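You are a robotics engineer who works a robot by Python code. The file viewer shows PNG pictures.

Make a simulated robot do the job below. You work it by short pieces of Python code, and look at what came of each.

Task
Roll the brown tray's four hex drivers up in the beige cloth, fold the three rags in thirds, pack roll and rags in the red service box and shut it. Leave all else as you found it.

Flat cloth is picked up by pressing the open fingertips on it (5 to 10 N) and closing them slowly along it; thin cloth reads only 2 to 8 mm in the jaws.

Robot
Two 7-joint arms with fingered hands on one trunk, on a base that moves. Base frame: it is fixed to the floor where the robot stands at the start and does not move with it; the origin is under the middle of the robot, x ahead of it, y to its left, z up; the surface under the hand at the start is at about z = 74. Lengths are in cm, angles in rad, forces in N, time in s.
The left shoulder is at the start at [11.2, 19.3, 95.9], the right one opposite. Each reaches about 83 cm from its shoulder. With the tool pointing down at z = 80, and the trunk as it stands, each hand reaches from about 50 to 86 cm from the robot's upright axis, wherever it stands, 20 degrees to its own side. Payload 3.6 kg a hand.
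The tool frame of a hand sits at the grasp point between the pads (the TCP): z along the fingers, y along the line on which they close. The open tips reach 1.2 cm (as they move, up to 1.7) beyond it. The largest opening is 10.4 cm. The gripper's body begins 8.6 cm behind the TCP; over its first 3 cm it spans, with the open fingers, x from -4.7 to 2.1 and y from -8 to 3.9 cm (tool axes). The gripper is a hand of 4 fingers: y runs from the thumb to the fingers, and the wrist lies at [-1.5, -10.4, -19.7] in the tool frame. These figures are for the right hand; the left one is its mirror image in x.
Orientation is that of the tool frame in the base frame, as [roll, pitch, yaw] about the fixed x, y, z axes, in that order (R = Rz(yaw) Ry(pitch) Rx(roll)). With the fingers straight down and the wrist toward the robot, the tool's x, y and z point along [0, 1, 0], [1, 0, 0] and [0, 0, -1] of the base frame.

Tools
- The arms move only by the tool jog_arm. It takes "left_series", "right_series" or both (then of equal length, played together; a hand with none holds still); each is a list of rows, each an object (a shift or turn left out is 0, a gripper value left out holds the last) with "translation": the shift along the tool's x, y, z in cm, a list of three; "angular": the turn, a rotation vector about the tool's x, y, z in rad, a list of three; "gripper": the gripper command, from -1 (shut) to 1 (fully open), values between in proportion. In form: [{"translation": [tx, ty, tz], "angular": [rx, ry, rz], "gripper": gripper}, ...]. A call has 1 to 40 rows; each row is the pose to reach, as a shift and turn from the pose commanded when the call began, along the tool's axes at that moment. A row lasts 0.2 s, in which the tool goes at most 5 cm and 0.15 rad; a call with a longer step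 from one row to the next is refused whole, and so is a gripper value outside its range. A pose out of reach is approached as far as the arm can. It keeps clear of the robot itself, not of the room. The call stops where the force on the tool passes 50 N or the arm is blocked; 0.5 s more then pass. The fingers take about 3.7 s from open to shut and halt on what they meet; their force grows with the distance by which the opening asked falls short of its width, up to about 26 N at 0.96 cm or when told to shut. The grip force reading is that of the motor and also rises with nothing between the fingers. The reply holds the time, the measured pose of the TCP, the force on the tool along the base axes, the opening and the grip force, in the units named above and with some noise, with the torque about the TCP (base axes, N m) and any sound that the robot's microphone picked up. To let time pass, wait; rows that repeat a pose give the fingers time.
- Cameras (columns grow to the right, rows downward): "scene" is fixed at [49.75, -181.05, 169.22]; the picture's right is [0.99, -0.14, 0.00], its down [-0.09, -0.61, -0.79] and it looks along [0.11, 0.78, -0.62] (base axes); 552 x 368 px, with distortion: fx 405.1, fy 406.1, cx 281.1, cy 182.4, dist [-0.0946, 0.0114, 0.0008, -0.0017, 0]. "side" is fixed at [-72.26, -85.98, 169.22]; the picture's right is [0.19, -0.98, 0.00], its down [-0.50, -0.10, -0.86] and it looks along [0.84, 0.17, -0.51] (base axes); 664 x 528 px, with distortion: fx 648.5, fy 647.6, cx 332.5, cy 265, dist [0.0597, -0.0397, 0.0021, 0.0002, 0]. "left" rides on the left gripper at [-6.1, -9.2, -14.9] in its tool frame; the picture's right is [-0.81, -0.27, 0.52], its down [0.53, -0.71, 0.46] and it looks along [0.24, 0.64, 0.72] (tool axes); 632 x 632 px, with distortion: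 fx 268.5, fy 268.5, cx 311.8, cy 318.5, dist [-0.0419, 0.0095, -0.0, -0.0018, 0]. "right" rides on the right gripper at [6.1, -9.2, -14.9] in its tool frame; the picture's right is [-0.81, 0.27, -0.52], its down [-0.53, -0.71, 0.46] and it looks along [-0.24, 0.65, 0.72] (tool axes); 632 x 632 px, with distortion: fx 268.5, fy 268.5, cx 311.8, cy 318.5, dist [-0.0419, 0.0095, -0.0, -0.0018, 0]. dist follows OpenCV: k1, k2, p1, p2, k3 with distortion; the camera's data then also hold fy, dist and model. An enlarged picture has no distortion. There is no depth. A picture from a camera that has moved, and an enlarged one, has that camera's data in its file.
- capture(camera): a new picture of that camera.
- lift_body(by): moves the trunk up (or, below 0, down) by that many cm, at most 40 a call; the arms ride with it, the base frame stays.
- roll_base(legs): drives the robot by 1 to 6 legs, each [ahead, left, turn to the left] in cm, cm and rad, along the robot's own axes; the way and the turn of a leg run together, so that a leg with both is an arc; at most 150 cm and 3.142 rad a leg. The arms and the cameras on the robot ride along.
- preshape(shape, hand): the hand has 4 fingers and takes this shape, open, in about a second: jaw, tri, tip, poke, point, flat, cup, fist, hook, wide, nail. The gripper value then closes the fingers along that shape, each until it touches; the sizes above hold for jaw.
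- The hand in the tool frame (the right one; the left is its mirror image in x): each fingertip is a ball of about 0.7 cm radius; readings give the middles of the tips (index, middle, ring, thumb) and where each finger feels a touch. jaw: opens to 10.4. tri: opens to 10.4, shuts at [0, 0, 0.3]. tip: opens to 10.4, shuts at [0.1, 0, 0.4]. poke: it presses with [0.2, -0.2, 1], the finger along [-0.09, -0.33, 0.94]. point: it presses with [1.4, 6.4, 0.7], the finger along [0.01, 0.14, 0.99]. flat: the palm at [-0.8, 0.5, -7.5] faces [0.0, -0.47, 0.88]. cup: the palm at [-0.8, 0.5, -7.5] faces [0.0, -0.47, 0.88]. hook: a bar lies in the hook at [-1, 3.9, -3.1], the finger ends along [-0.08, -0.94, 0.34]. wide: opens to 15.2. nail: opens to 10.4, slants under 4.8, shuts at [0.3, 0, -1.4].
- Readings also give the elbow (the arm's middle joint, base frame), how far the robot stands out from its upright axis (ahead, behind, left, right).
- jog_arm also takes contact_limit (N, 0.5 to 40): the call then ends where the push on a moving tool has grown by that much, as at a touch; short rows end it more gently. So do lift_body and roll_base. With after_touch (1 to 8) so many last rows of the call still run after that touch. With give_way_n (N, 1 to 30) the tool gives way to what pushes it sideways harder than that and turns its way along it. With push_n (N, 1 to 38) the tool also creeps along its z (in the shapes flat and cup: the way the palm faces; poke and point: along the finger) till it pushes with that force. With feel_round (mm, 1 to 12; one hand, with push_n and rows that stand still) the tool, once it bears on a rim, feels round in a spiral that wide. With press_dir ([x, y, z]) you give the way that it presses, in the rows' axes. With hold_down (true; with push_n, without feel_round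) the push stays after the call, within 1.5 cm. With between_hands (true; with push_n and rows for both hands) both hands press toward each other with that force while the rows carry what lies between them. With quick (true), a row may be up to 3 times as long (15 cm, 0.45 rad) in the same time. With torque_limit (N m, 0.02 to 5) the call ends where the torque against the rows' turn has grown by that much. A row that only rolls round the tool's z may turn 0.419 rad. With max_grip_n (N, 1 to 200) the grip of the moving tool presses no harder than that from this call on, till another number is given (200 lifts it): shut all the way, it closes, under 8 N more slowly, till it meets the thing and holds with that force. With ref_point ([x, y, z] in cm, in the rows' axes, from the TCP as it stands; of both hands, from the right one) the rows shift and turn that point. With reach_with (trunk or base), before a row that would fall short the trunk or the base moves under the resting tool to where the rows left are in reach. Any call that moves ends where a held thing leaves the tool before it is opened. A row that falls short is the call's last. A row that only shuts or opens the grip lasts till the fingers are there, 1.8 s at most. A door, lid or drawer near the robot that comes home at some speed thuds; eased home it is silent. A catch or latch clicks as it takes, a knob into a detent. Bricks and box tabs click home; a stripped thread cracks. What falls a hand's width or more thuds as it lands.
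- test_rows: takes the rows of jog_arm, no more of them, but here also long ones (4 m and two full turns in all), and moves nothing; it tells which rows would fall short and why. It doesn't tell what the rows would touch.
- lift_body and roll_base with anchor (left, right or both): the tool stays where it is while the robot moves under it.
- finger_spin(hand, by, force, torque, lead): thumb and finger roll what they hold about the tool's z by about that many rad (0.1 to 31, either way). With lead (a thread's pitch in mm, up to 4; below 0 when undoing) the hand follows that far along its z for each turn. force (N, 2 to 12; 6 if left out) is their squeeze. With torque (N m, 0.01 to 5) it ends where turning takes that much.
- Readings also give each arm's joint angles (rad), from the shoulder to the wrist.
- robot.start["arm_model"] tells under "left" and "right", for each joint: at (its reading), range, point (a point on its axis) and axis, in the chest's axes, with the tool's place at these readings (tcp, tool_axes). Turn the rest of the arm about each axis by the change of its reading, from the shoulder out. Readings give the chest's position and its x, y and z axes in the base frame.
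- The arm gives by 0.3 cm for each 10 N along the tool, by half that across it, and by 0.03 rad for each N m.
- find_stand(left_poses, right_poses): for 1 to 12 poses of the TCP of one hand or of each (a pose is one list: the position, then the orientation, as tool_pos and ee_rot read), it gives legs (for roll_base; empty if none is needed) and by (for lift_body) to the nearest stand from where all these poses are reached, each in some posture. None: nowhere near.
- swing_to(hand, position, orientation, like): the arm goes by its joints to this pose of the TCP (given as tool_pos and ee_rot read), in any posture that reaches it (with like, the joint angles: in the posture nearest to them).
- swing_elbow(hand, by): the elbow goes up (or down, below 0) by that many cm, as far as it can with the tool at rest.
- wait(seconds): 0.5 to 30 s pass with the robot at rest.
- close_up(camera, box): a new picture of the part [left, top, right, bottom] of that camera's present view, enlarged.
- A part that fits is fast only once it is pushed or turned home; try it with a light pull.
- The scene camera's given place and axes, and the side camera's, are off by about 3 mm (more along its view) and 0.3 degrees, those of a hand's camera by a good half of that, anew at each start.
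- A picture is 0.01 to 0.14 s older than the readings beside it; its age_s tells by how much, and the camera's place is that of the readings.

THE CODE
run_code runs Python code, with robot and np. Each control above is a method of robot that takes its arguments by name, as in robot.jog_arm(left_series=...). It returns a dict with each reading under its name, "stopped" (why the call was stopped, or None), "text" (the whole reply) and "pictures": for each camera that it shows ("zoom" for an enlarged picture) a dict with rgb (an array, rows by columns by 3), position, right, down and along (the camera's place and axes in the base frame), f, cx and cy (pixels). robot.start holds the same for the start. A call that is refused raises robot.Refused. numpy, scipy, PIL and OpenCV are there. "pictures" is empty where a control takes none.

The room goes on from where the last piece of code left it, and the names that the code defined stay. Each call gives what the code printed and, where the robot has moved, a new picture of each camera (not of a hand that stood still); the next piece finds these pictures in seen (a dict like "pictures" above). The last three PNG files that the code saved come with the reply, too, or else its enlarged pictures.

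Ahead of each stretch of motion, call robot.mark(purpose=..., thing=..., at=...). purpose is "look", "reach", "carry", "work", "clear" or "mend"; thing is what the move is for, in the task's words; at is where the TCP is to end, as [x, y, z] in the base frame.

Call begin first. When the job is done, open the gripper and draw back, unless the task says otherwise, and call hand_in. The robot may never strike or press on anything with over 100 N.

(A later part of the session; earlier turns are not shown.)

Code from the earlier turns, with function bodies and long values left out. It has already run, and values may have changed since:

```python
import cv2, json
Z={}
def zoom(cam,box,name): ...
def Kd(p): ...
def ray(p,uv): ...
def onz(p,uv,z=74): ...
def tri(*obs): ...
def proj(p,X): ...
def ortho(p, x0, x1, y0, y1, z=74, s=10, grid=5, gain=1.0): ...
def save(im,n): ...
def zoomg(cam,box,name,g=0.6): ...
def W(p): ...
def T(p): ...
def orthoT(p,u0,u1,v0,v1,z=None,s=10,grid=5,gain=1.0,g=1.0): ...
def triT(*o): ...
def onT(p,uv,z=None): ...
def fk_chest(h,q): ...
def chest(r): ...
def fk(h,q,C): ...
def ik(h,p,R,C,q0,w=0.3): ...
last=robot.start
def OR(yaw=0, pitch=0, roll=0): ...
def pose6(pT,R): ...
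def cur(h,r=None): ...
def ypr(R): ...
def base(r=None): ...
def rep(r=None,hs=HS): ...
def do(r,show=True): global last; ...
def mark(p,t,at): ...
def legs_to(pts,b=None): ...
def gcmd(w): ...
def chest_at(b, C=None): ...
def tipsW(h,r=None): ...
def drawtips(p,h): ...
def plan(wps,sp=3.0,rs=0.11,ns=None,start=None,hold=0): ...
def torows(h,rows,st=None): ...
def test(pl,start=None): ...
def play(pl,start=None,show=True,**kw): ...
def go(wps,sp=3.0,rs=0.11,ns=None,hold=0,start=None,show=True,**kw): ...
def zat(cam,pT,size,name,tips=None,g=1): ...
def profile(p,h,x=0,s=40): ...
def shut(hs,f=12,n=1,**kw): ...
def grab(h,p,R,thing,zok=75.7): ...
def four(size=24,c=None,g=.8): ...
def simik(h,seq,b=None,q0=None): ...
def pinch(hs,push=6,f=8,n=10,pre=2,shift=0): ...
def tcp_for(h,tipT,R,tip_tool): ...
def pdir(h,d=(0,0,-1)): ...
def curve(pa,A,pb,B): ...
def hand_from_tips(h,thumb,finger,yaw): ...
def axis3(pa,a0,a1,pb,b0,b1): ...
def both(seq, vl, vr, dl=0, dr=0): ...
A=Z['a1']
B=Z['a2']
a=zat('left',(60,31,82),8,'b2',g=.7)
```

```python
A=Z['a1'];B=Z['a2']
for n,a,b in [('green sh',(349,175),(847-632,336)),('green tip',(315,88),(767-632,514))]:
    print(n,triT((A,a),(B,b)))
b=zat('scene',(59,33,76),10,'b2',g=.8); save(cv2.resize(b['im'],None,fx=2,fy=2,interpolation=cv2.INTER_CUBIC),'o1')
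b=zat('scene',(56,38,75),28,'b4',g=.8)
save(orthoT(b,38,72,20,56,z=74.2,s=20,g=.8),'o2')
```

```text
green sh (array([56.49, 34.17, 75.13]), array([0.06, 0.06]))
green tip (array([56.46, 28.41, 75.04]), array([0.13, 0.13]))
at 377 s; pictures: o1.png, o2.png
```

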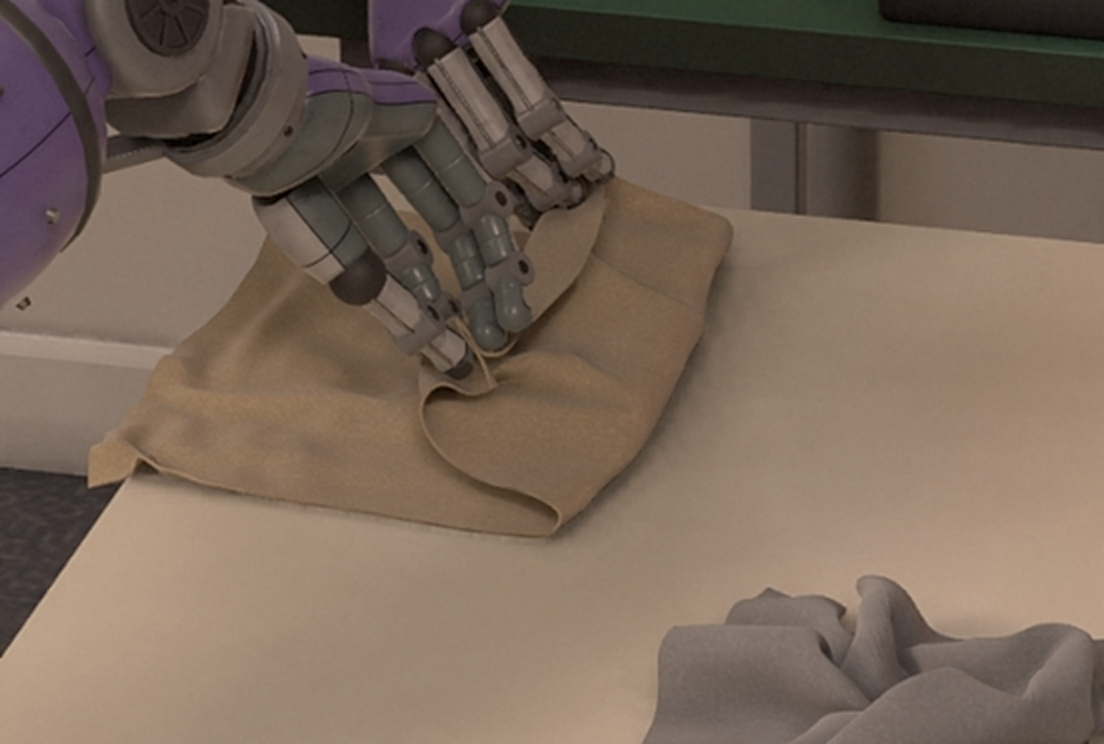

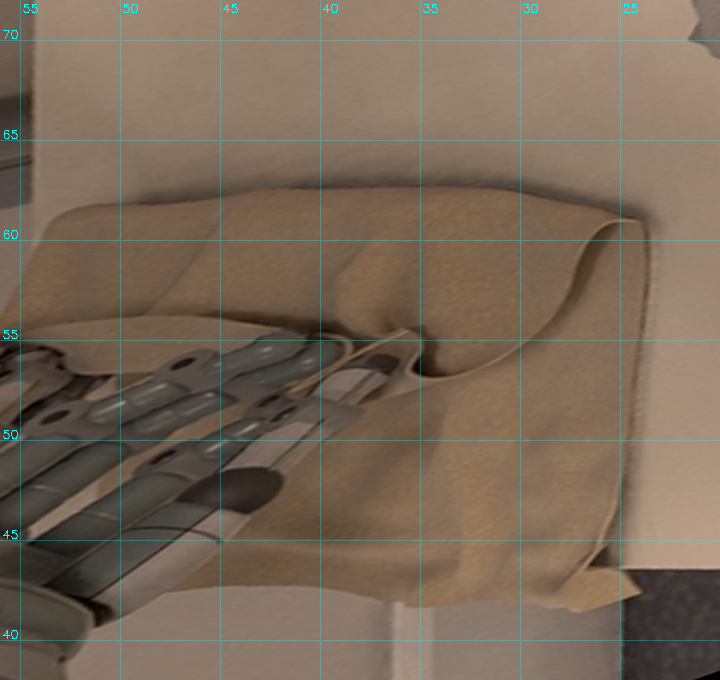

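```python
mark('clear','beige cloth',[53,48,82])
r=go(both([(55.6,78.3,32,0,-.2),(55.2,78.4,30,3.2,1.0),(54.5,80,24,3.6,1.8),(53,82.5,14,4.0,2.4)],46.25,30.7,-.1,.1),ns=[2,4,3,3])
four(26,(58,38,76))
b=zat('scene',(59,35,76),12,'b2',g=.8); save(cv2.resize(b['im'],None,fx=2,fy=2,interpolation=cv2.INTER_CUBIC),'o1')
```

```text
t 379.5 stopped: None | base [13.46 39.04 -0.23] chest z 107.3
  l [52.88 48.69 82.46] ypr [-90.3   0.1  13.9] w 3.79 gf 0.2 F [ 0.64 -1.15  0.2 ] elb [ 37.  85. 101.] q [ 1.78  1.15 -1.3   2.39  1.44 -0.94 -0.45]
  r [53.07 28.31 82.43] ypr [ 90.3   0.  -13.9] w 4.06 gf 0.1 F [0.76 0.82 0.4 ] elb [36. -7. 96.] q [ 1.43  1.07 -0.9   2.38  1.4  -1.13 -0.5 ]
  > ["left joints allow a turn about the tool's z of: [3.84, -0.349]", "right joints allow a turn about the tool's z of: [0.349, -3.84]"]
at 379 s; pictures: scene, right, left, side, o2.png, o1.png
```

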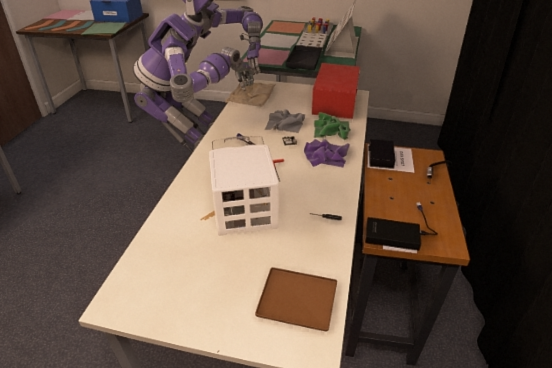

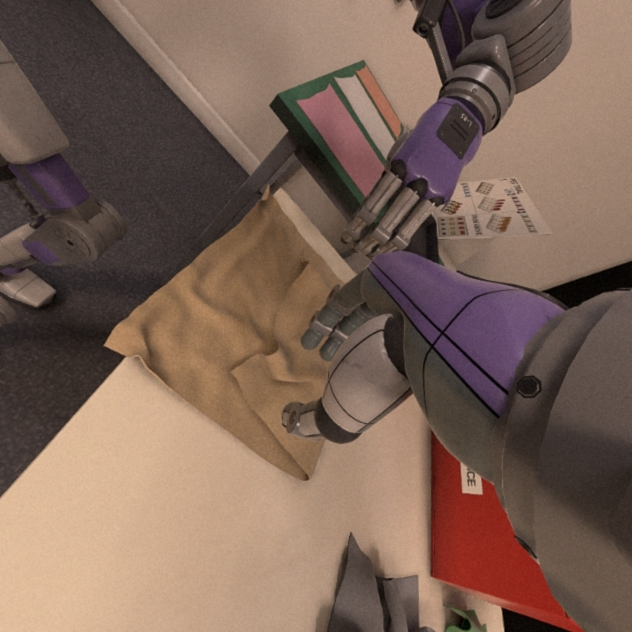

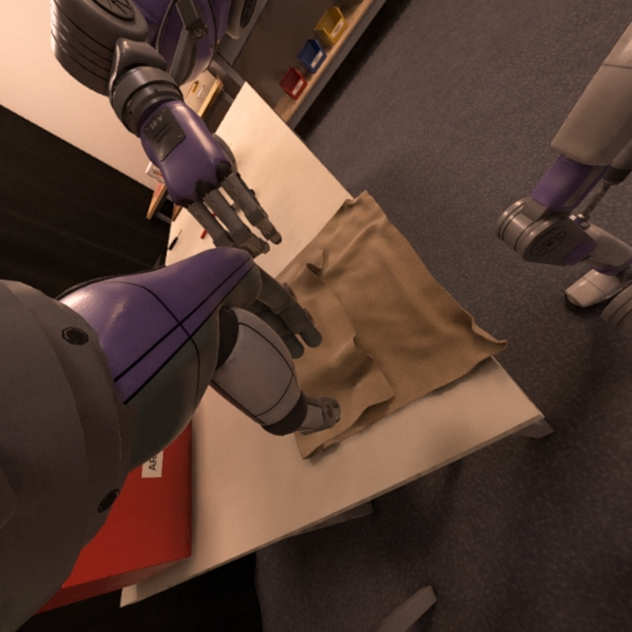

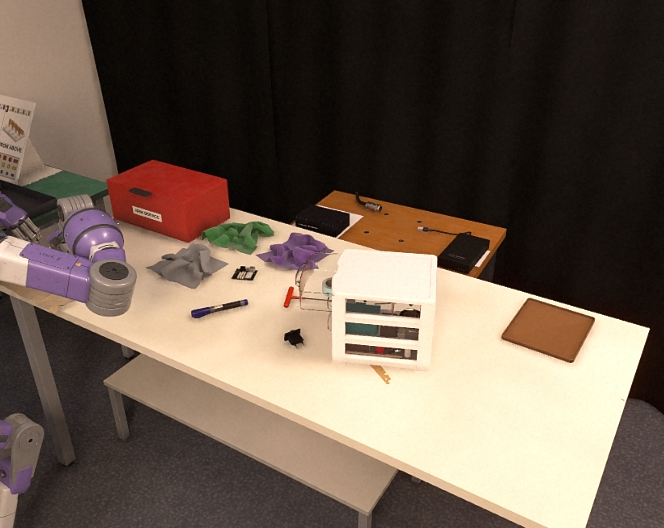

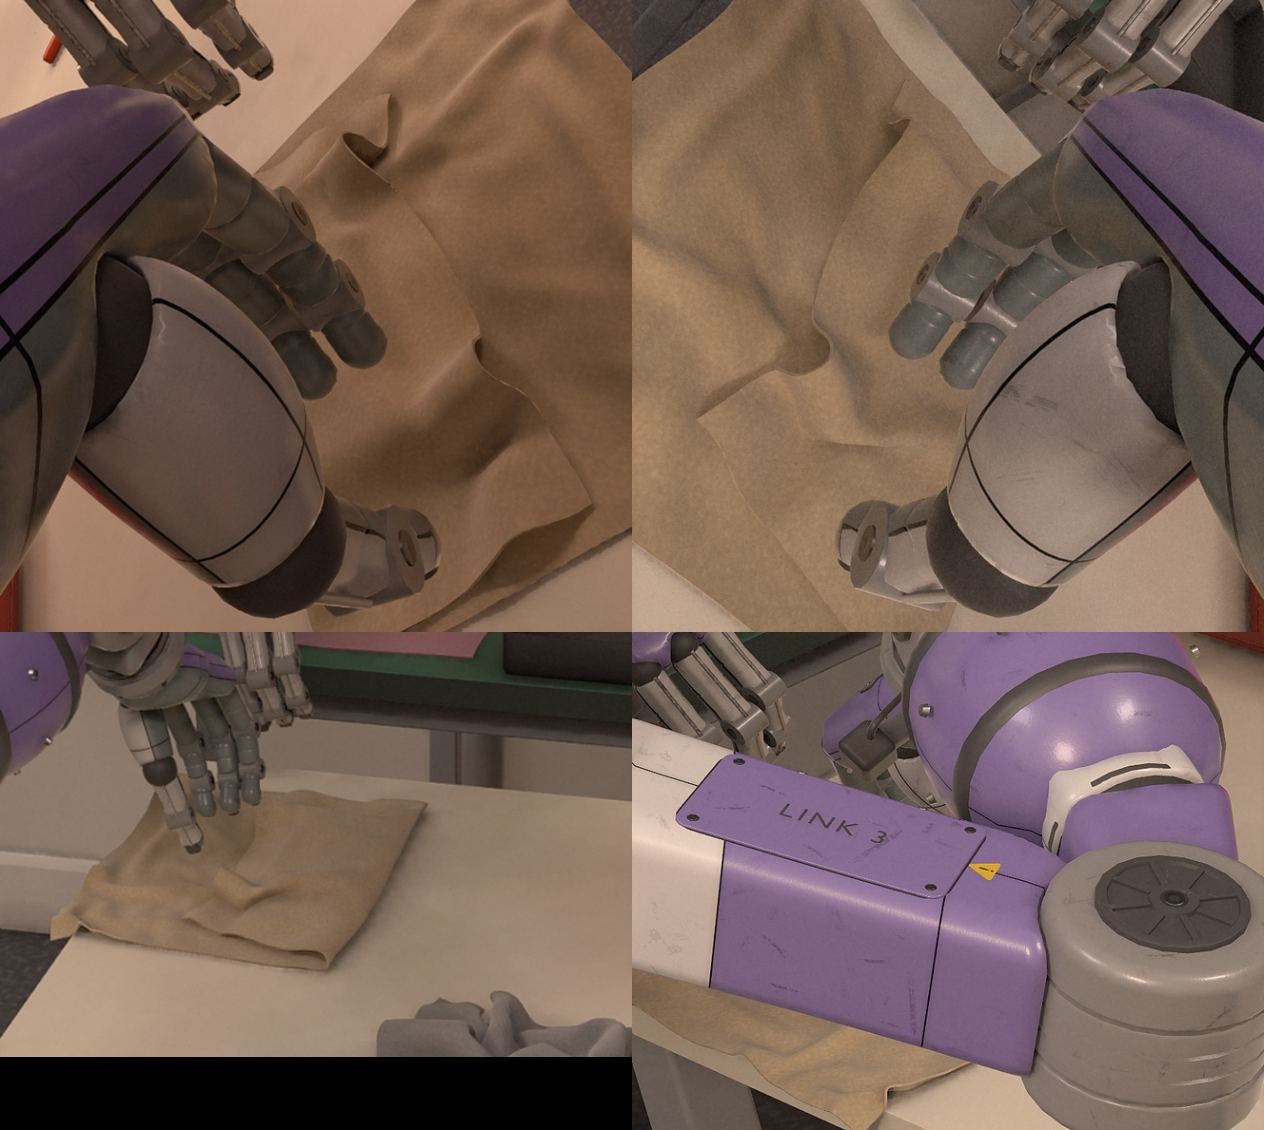

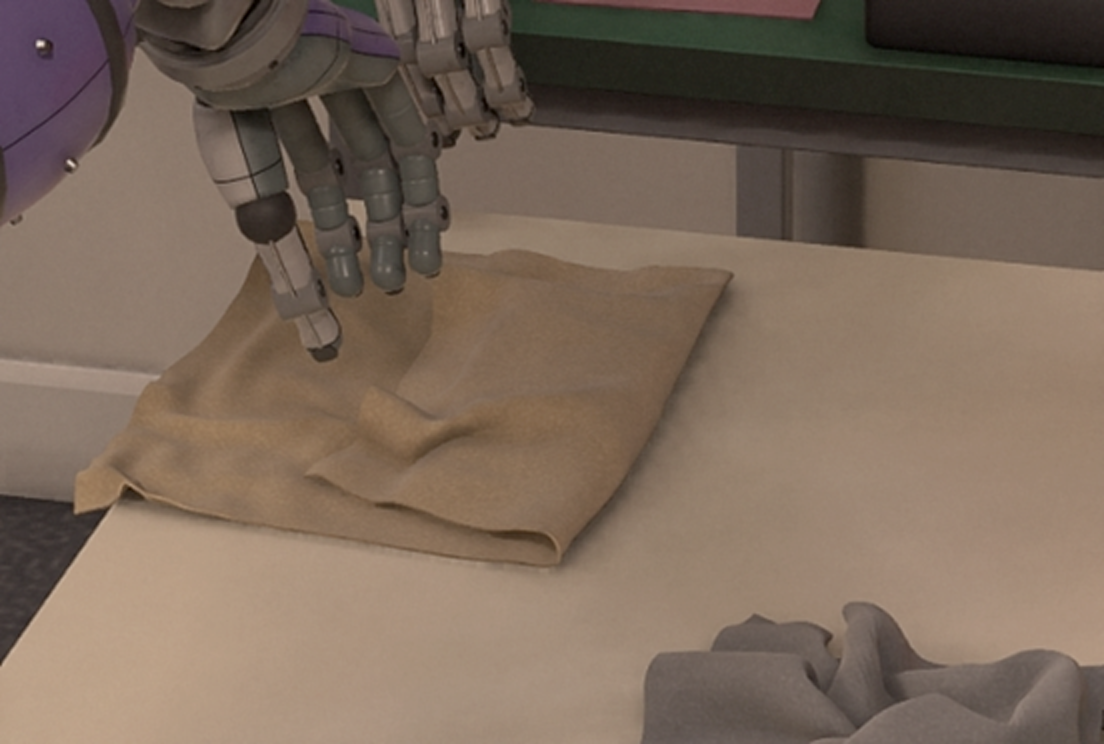

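```python
pr_=robot.capture(camera='right')['pictures']['right'];pl_=robot.capture(camera='left')['pictures']['left']
save(np.hstack([orthoT(pl_,36,68,20,56,z=74.3,s=20,g=.75),orthoT(pr_,36,68,20,56,z=74.3,s=20,g=.75)]),'o1')
a=zat('left',(43,38,74.5),30,'b1',g=.75);b=zat('right',(43,38,74.5),30,'b2',g=.75);save(np.hstack([a['im'],b['im']]),'o2')
```

```text
at 379 s; pictures: o1.png, o2.png
```

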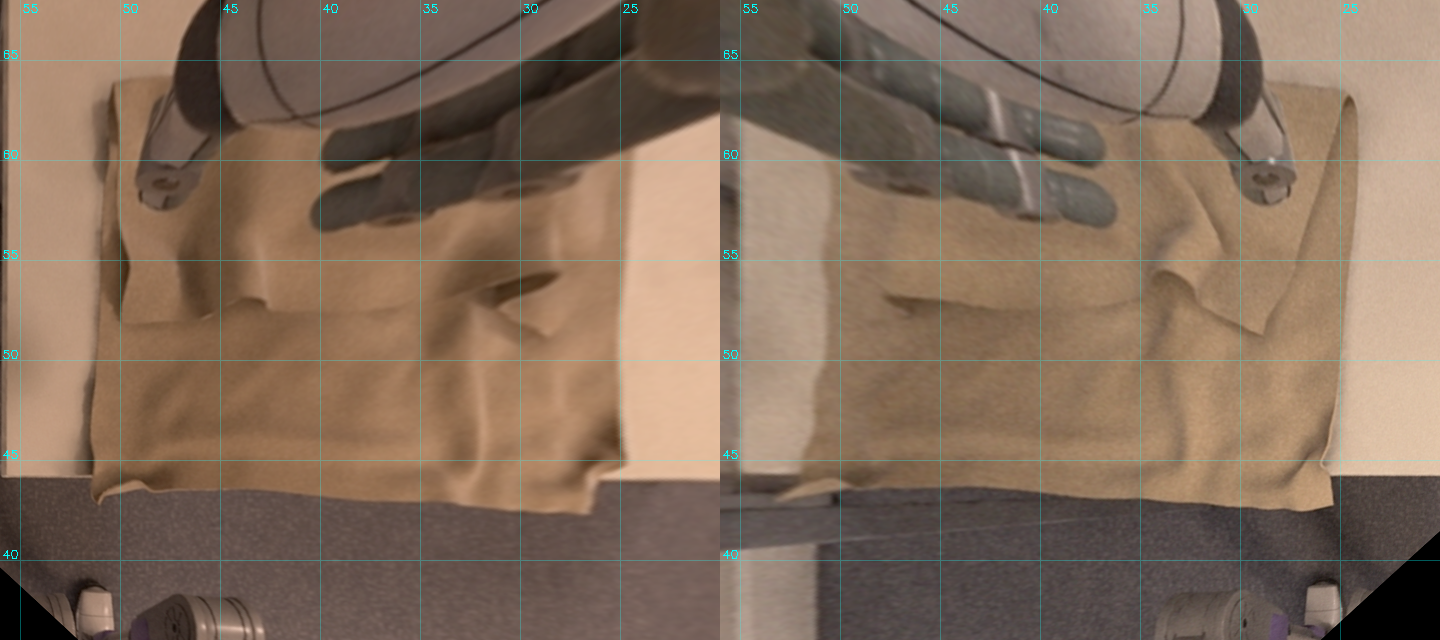

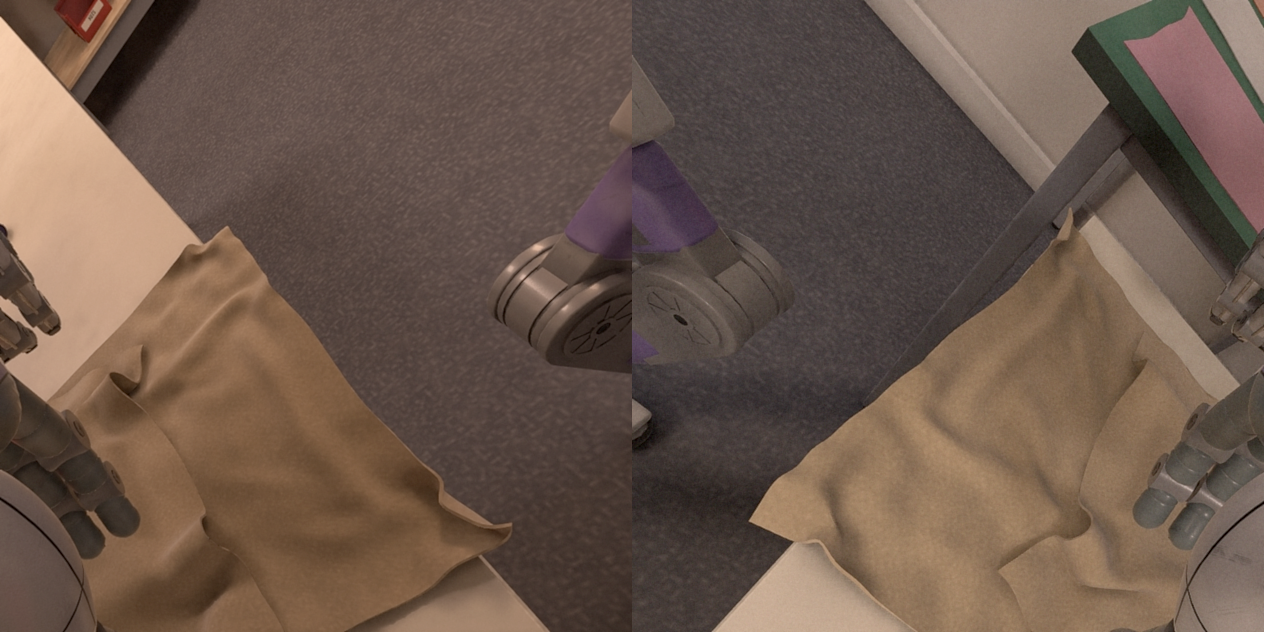

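```python
mark('work','beige cloth',[61.5,38.7,77.3])
r=go({'left':[([55.5,43.5,81],OR(-90,0,6),4.4),([57.4,38.8,78.6],OR(-90),4.6),([57.5,38.7,77.8],OR(-90),4.6)],
      'right':[([48,28.3,81.5],OR(90,0,-4),4.3),([45.6,28.8,79.5],OR(90),4.6),([45.5,28.9,79],OR(90),4.6)]},ns=[4,4,2])
if not r['stopped']:
    r=robot.jog_arm(left_series=[{}]*3,push_n=2);do(r,False);rep(last,['left'])
four(26,(58,38,76))
```

```text
t 381.9 stopped: None | base [13.46 39.04 -0.23] chest z 107.35
  l [57.58 38.7  77.81] ypr [-89.9  -0.1   0.3] w 4.43 gf 0.1 F [ 0.27 -0.43 -0.1 ] elb [47. 75. 97.] q [ 1.79  0.69 -1.39  1.95  1.51 -1.02 -0.4 ]
  r [45.6  28.93 78.96] ypr [89.7 -0.  -0.1] w 4.54 gf 0.0 F [0.28 0.1  0.3 ] elb [35. -7. 95.] q [ 1.34  1.1  -0.97  2.46  1.45 -1.12 -0.39]
  > ["left joints allow a turn about the tool's z of: [2.967, -2.793]", "right joints allow a turn about the tool's z of: [0.0, -3.665]"]
t 382.7 stopped: None | base [13.46 39.04 -0.23] chest z 107.35
  l [57.56 38.69 77.57] ypr [-89.9  -0.1   0.3] w 4.43 gf 0.1 F [ 0.03 -0.09 -0.1 ] elb [47. 75. 97.] q [ 1.79  0.69 -1.39  1.95  1.5  -1.01 -0.4 ]
  > ['left_mean force: [0.3, -0.44, 0.05]', 'right_mean force: [0.31, 0.0, 0.28]', "left joints allow a turn about the tool's z of: [2.967, -2.793]"]
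at 383 s; pictures: scene, right, left, side, o2.png
```

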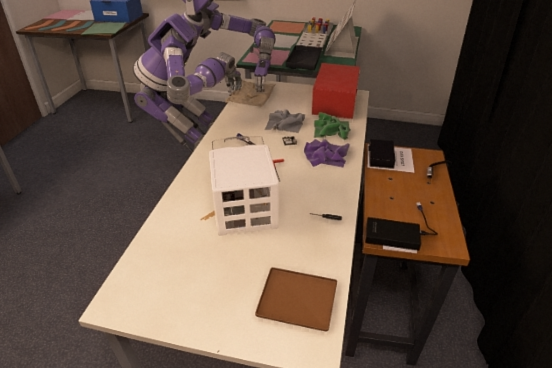

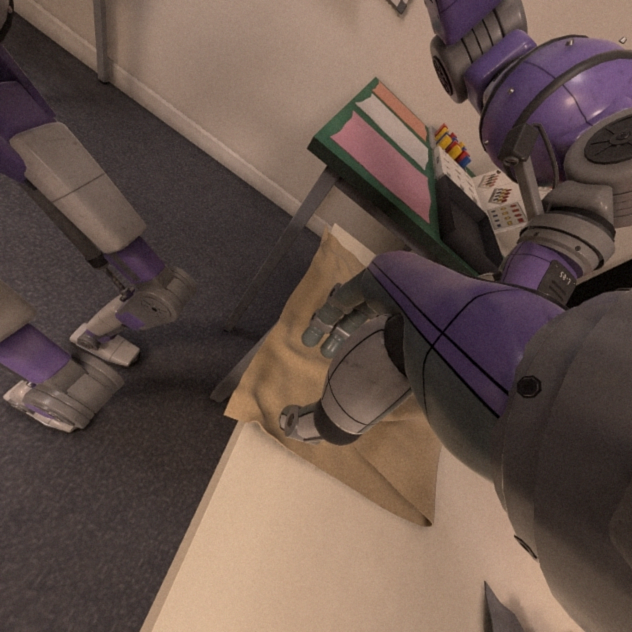

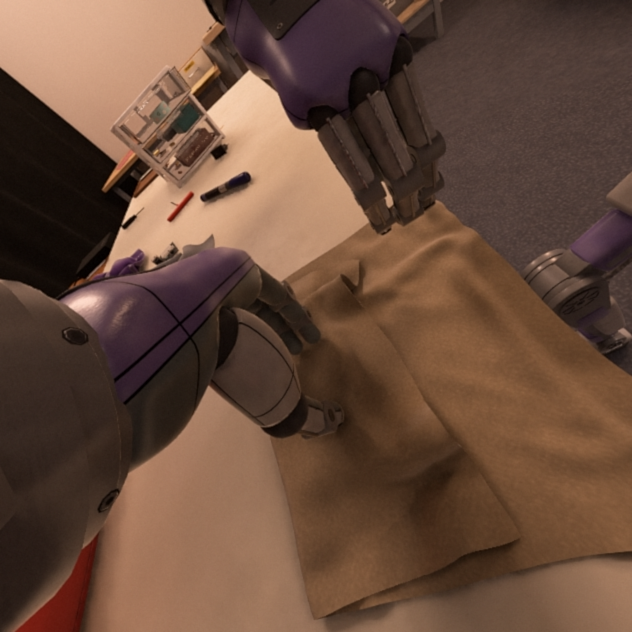

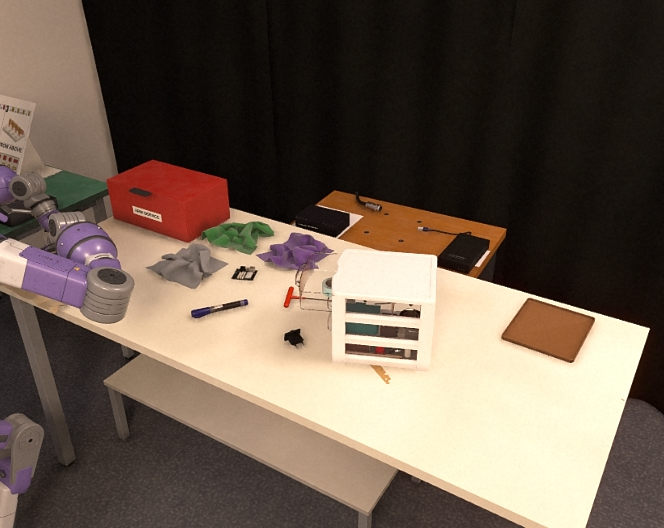

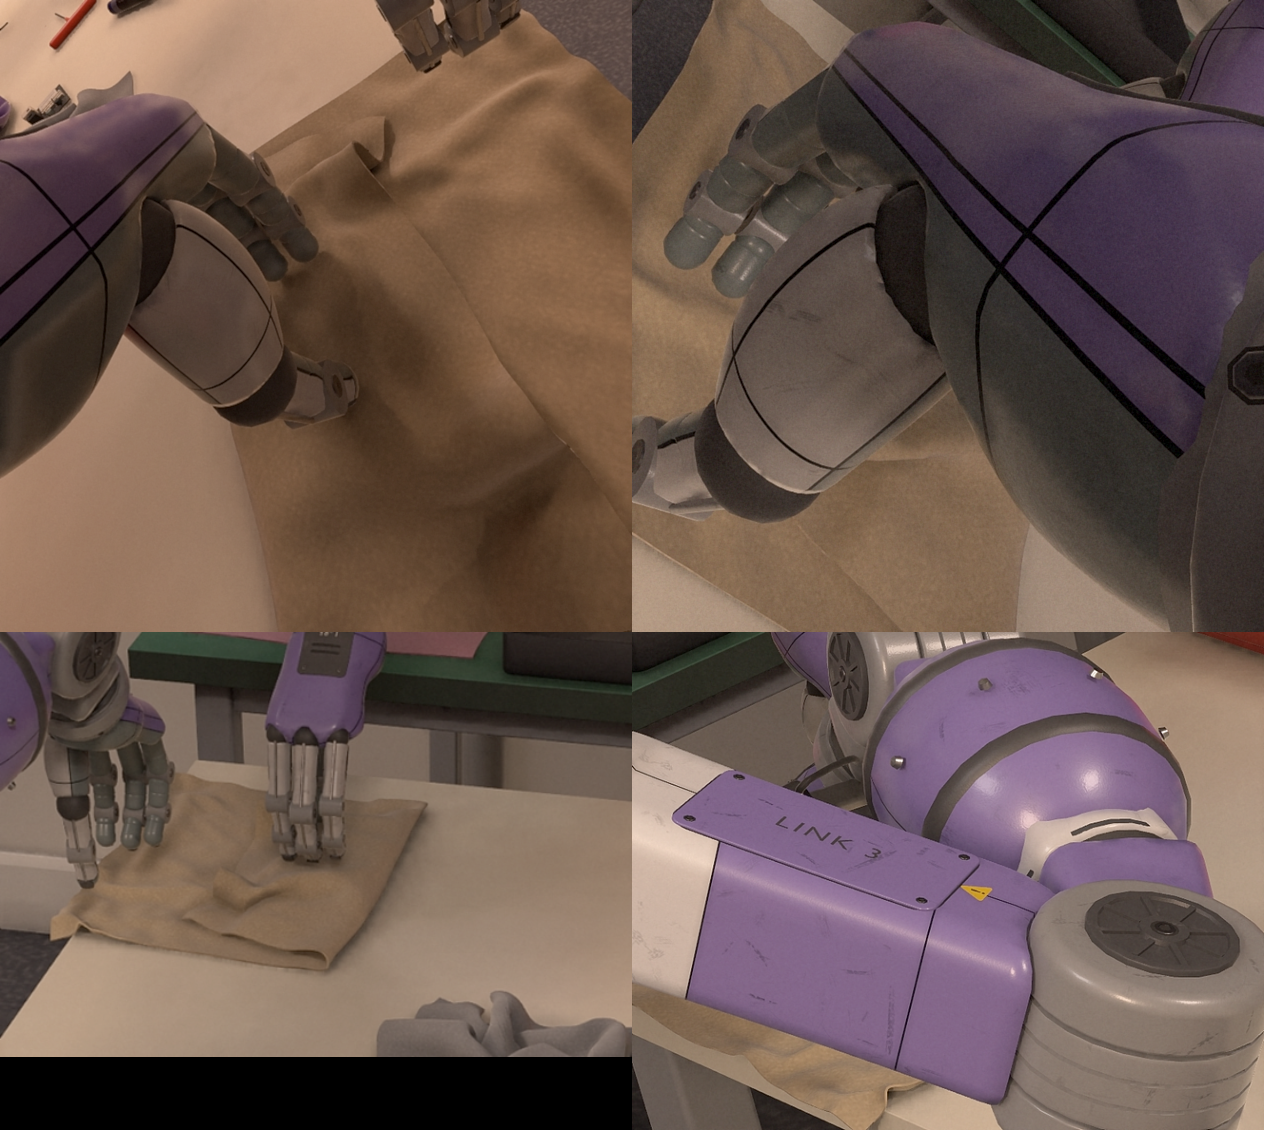

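```python
r=go({'left':[([57.6,38.7,76.8],None,None)]},ns=[4],contact_limit=1.2)
p=cur('left')[0]
r=go({'left':[(p+[3.5,0,0],None,None)]},ns=[8],push_n=2)
four(26,(58,38,76))
pr_=robot.capture(camera='right')['pictures']['right'];pl_=robot.capture(camera='left')['pictures']['left']
b=zat('scene',(56,38,75),28,'b4',g=.8)
save(np.hstack([orthoT(pl_,38,72,20,56,z=74.3,s=20,g=.75),orthoT(b,38,72,20,56,z=74.2,s=20,g=.8)]),'o1')
```

```text
t 384.0 stopped: stopped in row 4 (left hand): the force on the tool changed by as much as was asked; the commanded pose now lies on the row's line, as far along as the tool got | base [13.46 39.04 -0.23] chest z 107.35
  l [57.63 38.7  77.14] ypr [-89.9  -0.1   0.3] w 4.48 gf 0.0 F [ 0.34 -0.62  0.2 ] elb [47. 75. 97.] q [ 1.78  0.68 -1.39  1.94  1.5  -1.01 -0.41]
  > ["left joints allow a turn about the tool's z of: [2.967, -2.793]", "stopped in row 4 (left hand): the force on the tool changed by as much as was asked; the commanded pose now lies on the row's line, as far along as the tool got"]
t 386.1 stopped: None | base [13.46 39.04 -0.23] chest z 107.35
  l [61.09 38.73 77.11] ypr [-89.9  -0.1   0.3] w 4.58 gf 0.1 F [-0.27 -0.42  1.1 ] elb [48. 74. 97.] q [ 1.79  0.63 -1.36  1.79  1.56 -1.03 -0.52]
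  > ["left joints allow a turn about the tool's z of: [2.618, -2.967]"]
at 386 s; pictures: scene, left, side, o2.png, o1.png
```

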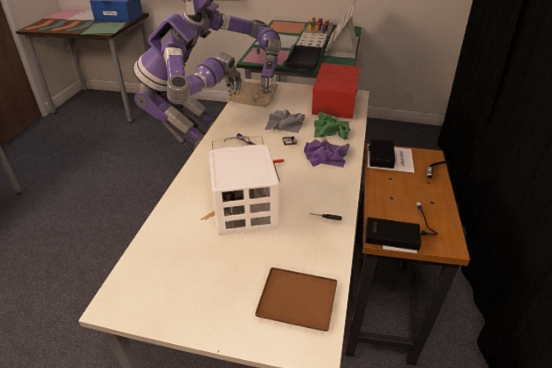

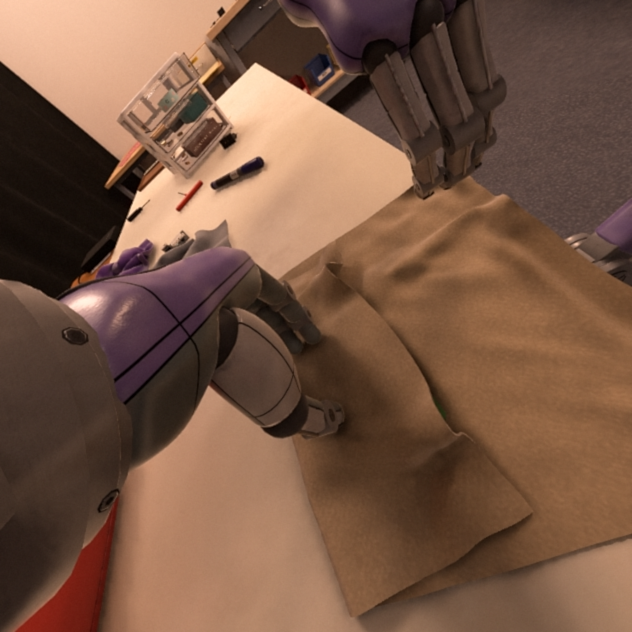

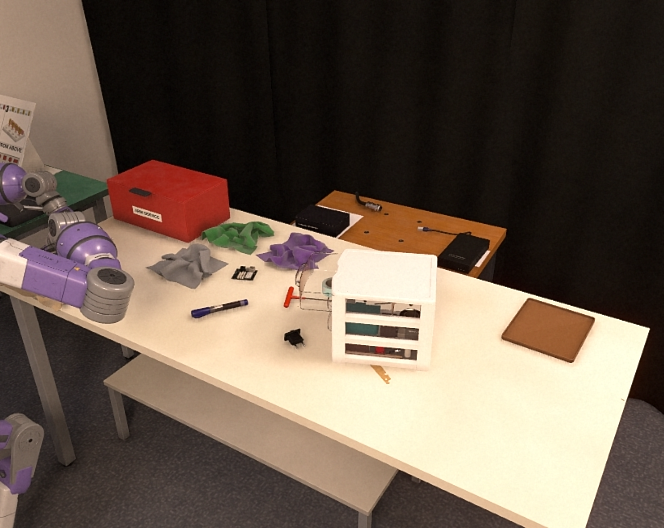

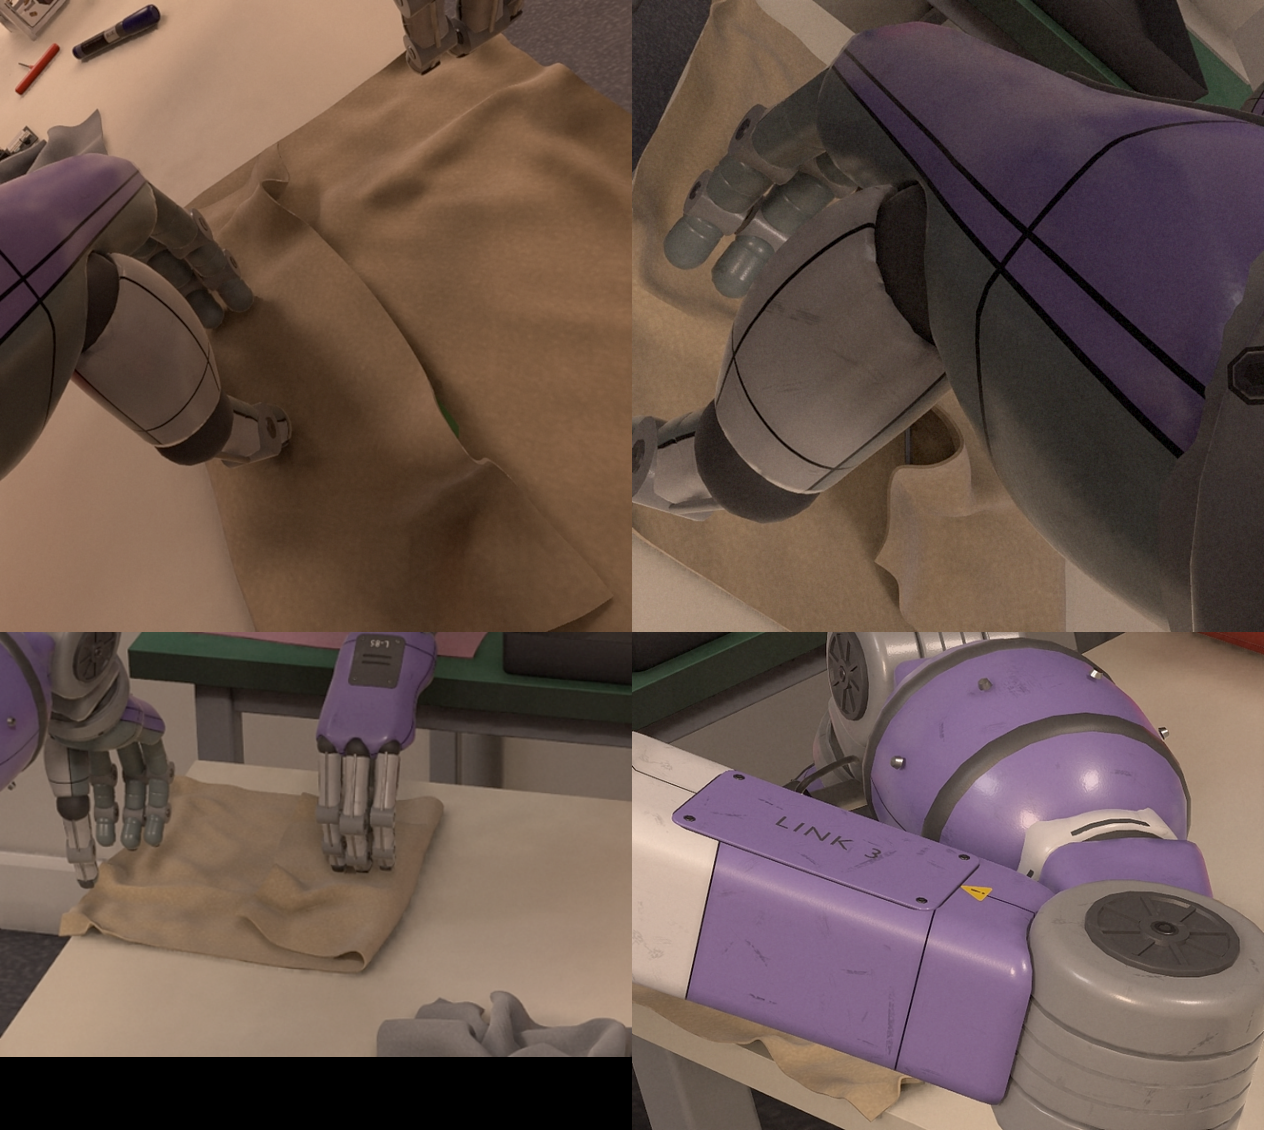

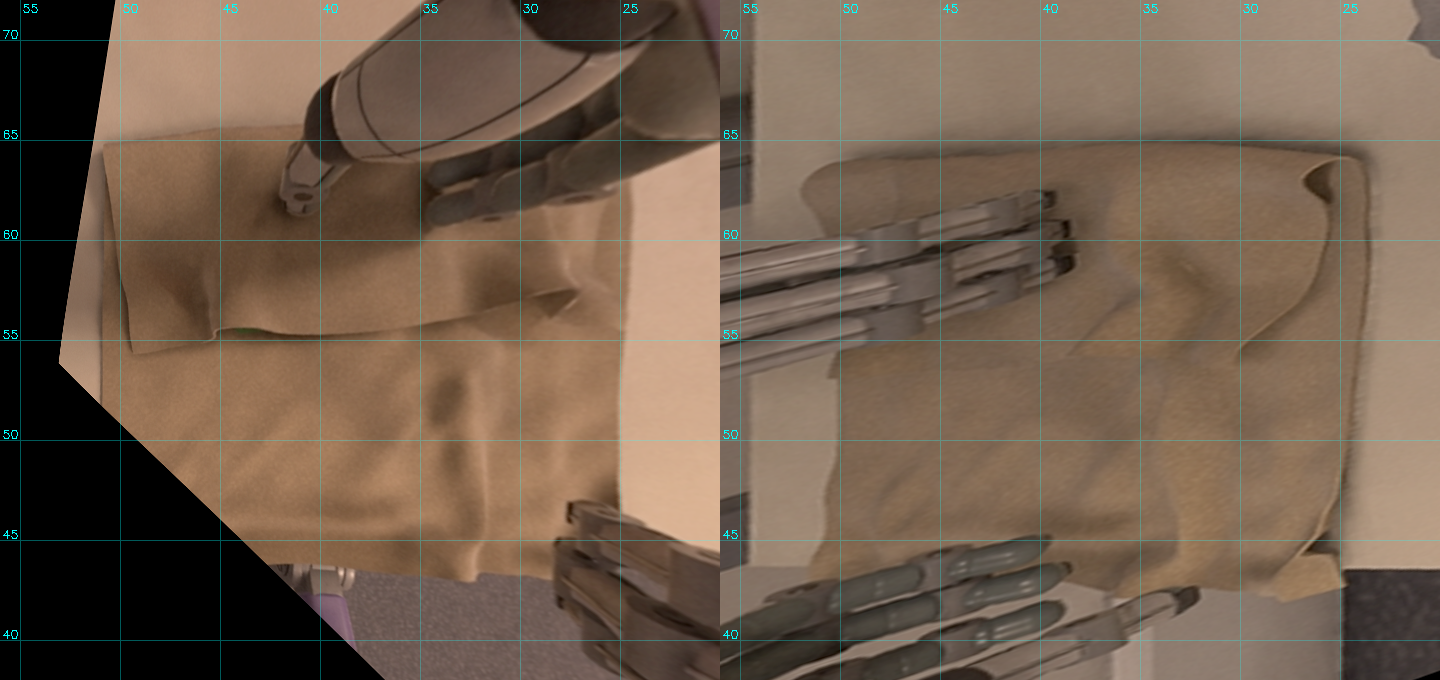

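```python
mark('mend','beige cloth',[56.8,38.9,77.1])
r=go({'left':[([60.8,38.7,78.0],None,None),([57.3,38.9,78.1],None,None),([56.8,38.9,77.45],None,4.65)]},ns=[2,3,2])
if not r['stopped']:
    r=pinch(['left'],push=4.5,pre=3)
    r=go({'left':[(cur('left')[0]+[0,0,.6],None,0)]},ns=[2],hold=1,max_grip_n=12)
four(26,(58,38,76))
```

```text
t 388.2 stopped: None | base [13.46 39.04 -0.23] chest z 107.35
  l [56.84 38.89 77.35] ypr [-89.9  -0.1   0.3] w 4.66 gf 0.0 F [ 0.52 -0.55  0.2 ] elb [46. 76. 96.] q [ 1.76  0.7  -1.37  1.98  1.48 -1.02 -0.39]
  > ["left joints allow a turn about the tool's z of: [2.967, -1.745]"]
t 392.5 stopped: None | base [13.46 39.04 -0.23] chest z 107.35
  l [56.83 38.83 76.86] ypr [-89.9   0.    0.4] w 1.27 gf 7.6 F [ 0.91 -0.73  4.4 ] elb [46. 76. 96.] q [ 1.75  0.7  -1.37  1.97  1.47 -1.01 -0.39]
  > ['left_mean force: [0.16, -1.15, 3.72]', 'left_touch: [[-0.26, 1.17, 0.98], -, -, -]', 'right_mean force: [0.19, 0.01, 0.22]', "left joints allow a turn about the tool's z of: [2.967, -1.745]"]
t 393.8 stopped: None | base [13.46 39.04 -0.23] chest z 107.35
  l [56.81 38.94 77.21] ypr [-89.9  -0.1   0.3] w 0.79 gf 12.0 F [ 0.37 -0.72 -0.2 ] elb [46. 76. 96.] q [ 1.76  0.7  -1.37  1.98  1.48 -1.02 -0.39]
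  > ["left joints allow a turn about the tool's z of: [2.967, -1.745]"]
at 394 s; pictures: scene, left, side, o2.png
```

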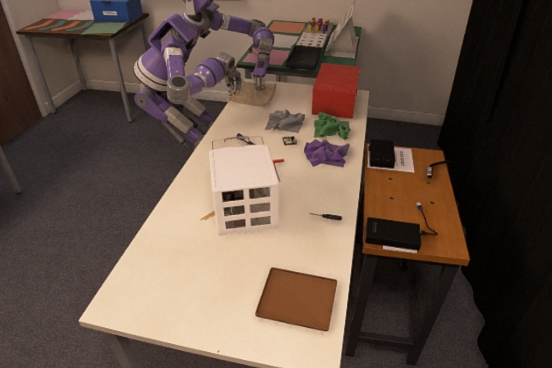

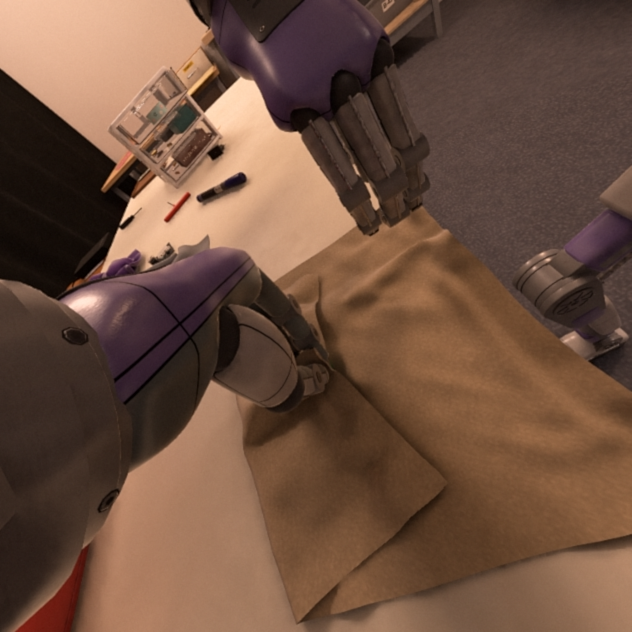

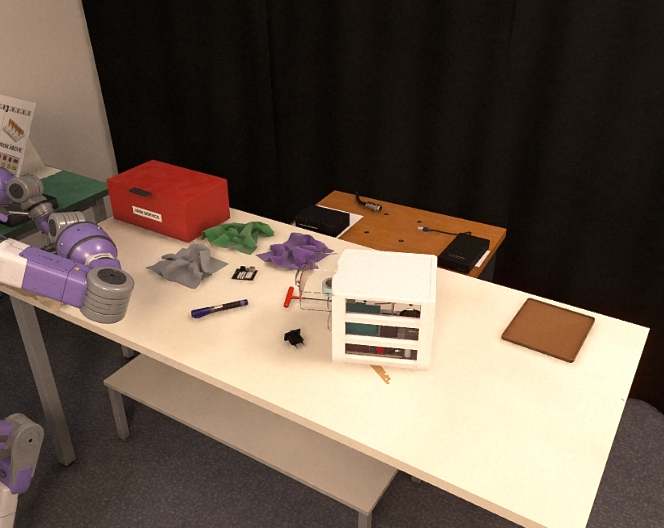

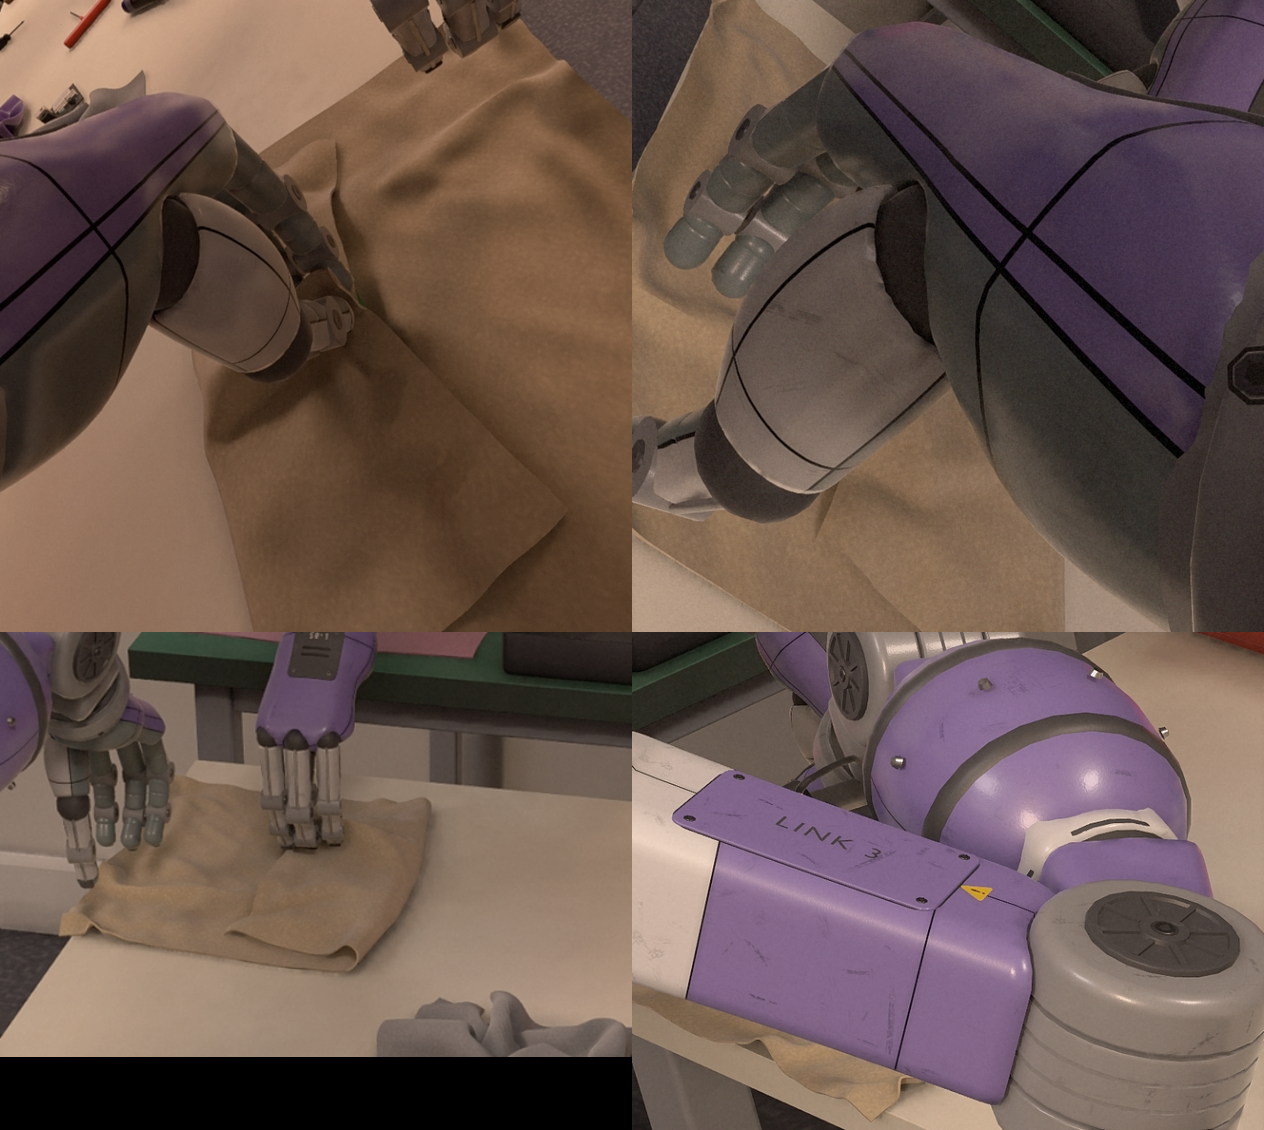

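```python
mark('mend','beige cloth',[74.6,38.7,77])
r=go({'left':[([57.8,38.8,81],None,None),([64,38.7,85],OR(-90,0,-5),None),([71,38.7,82.3],OR(-90,0,-6),None),([74.4,38.7,77.3],OR(-90,0,-4),None)]},sp=1.6)
four(30,(65,38,76))
```

```text
t 397.9 stopped: None | base [13.46 39.04 -0.23] chest z 107.36
  l [74.43 38.72 77.26] ypr [-89.8  -0.1  -4.3] w 0.79 gf 12.6 F [-0.33 -0.55 -0.2 ] elb [52. 63. 98.] q [ 1.87  0.26 -1.24  0.92  1.76 -1.28 -1.02]
  > ["left joints allow a turn about the tool's z of: [0.349, -2.967]"]
at 398 s; pictures: scene, left, side, o2.png
```

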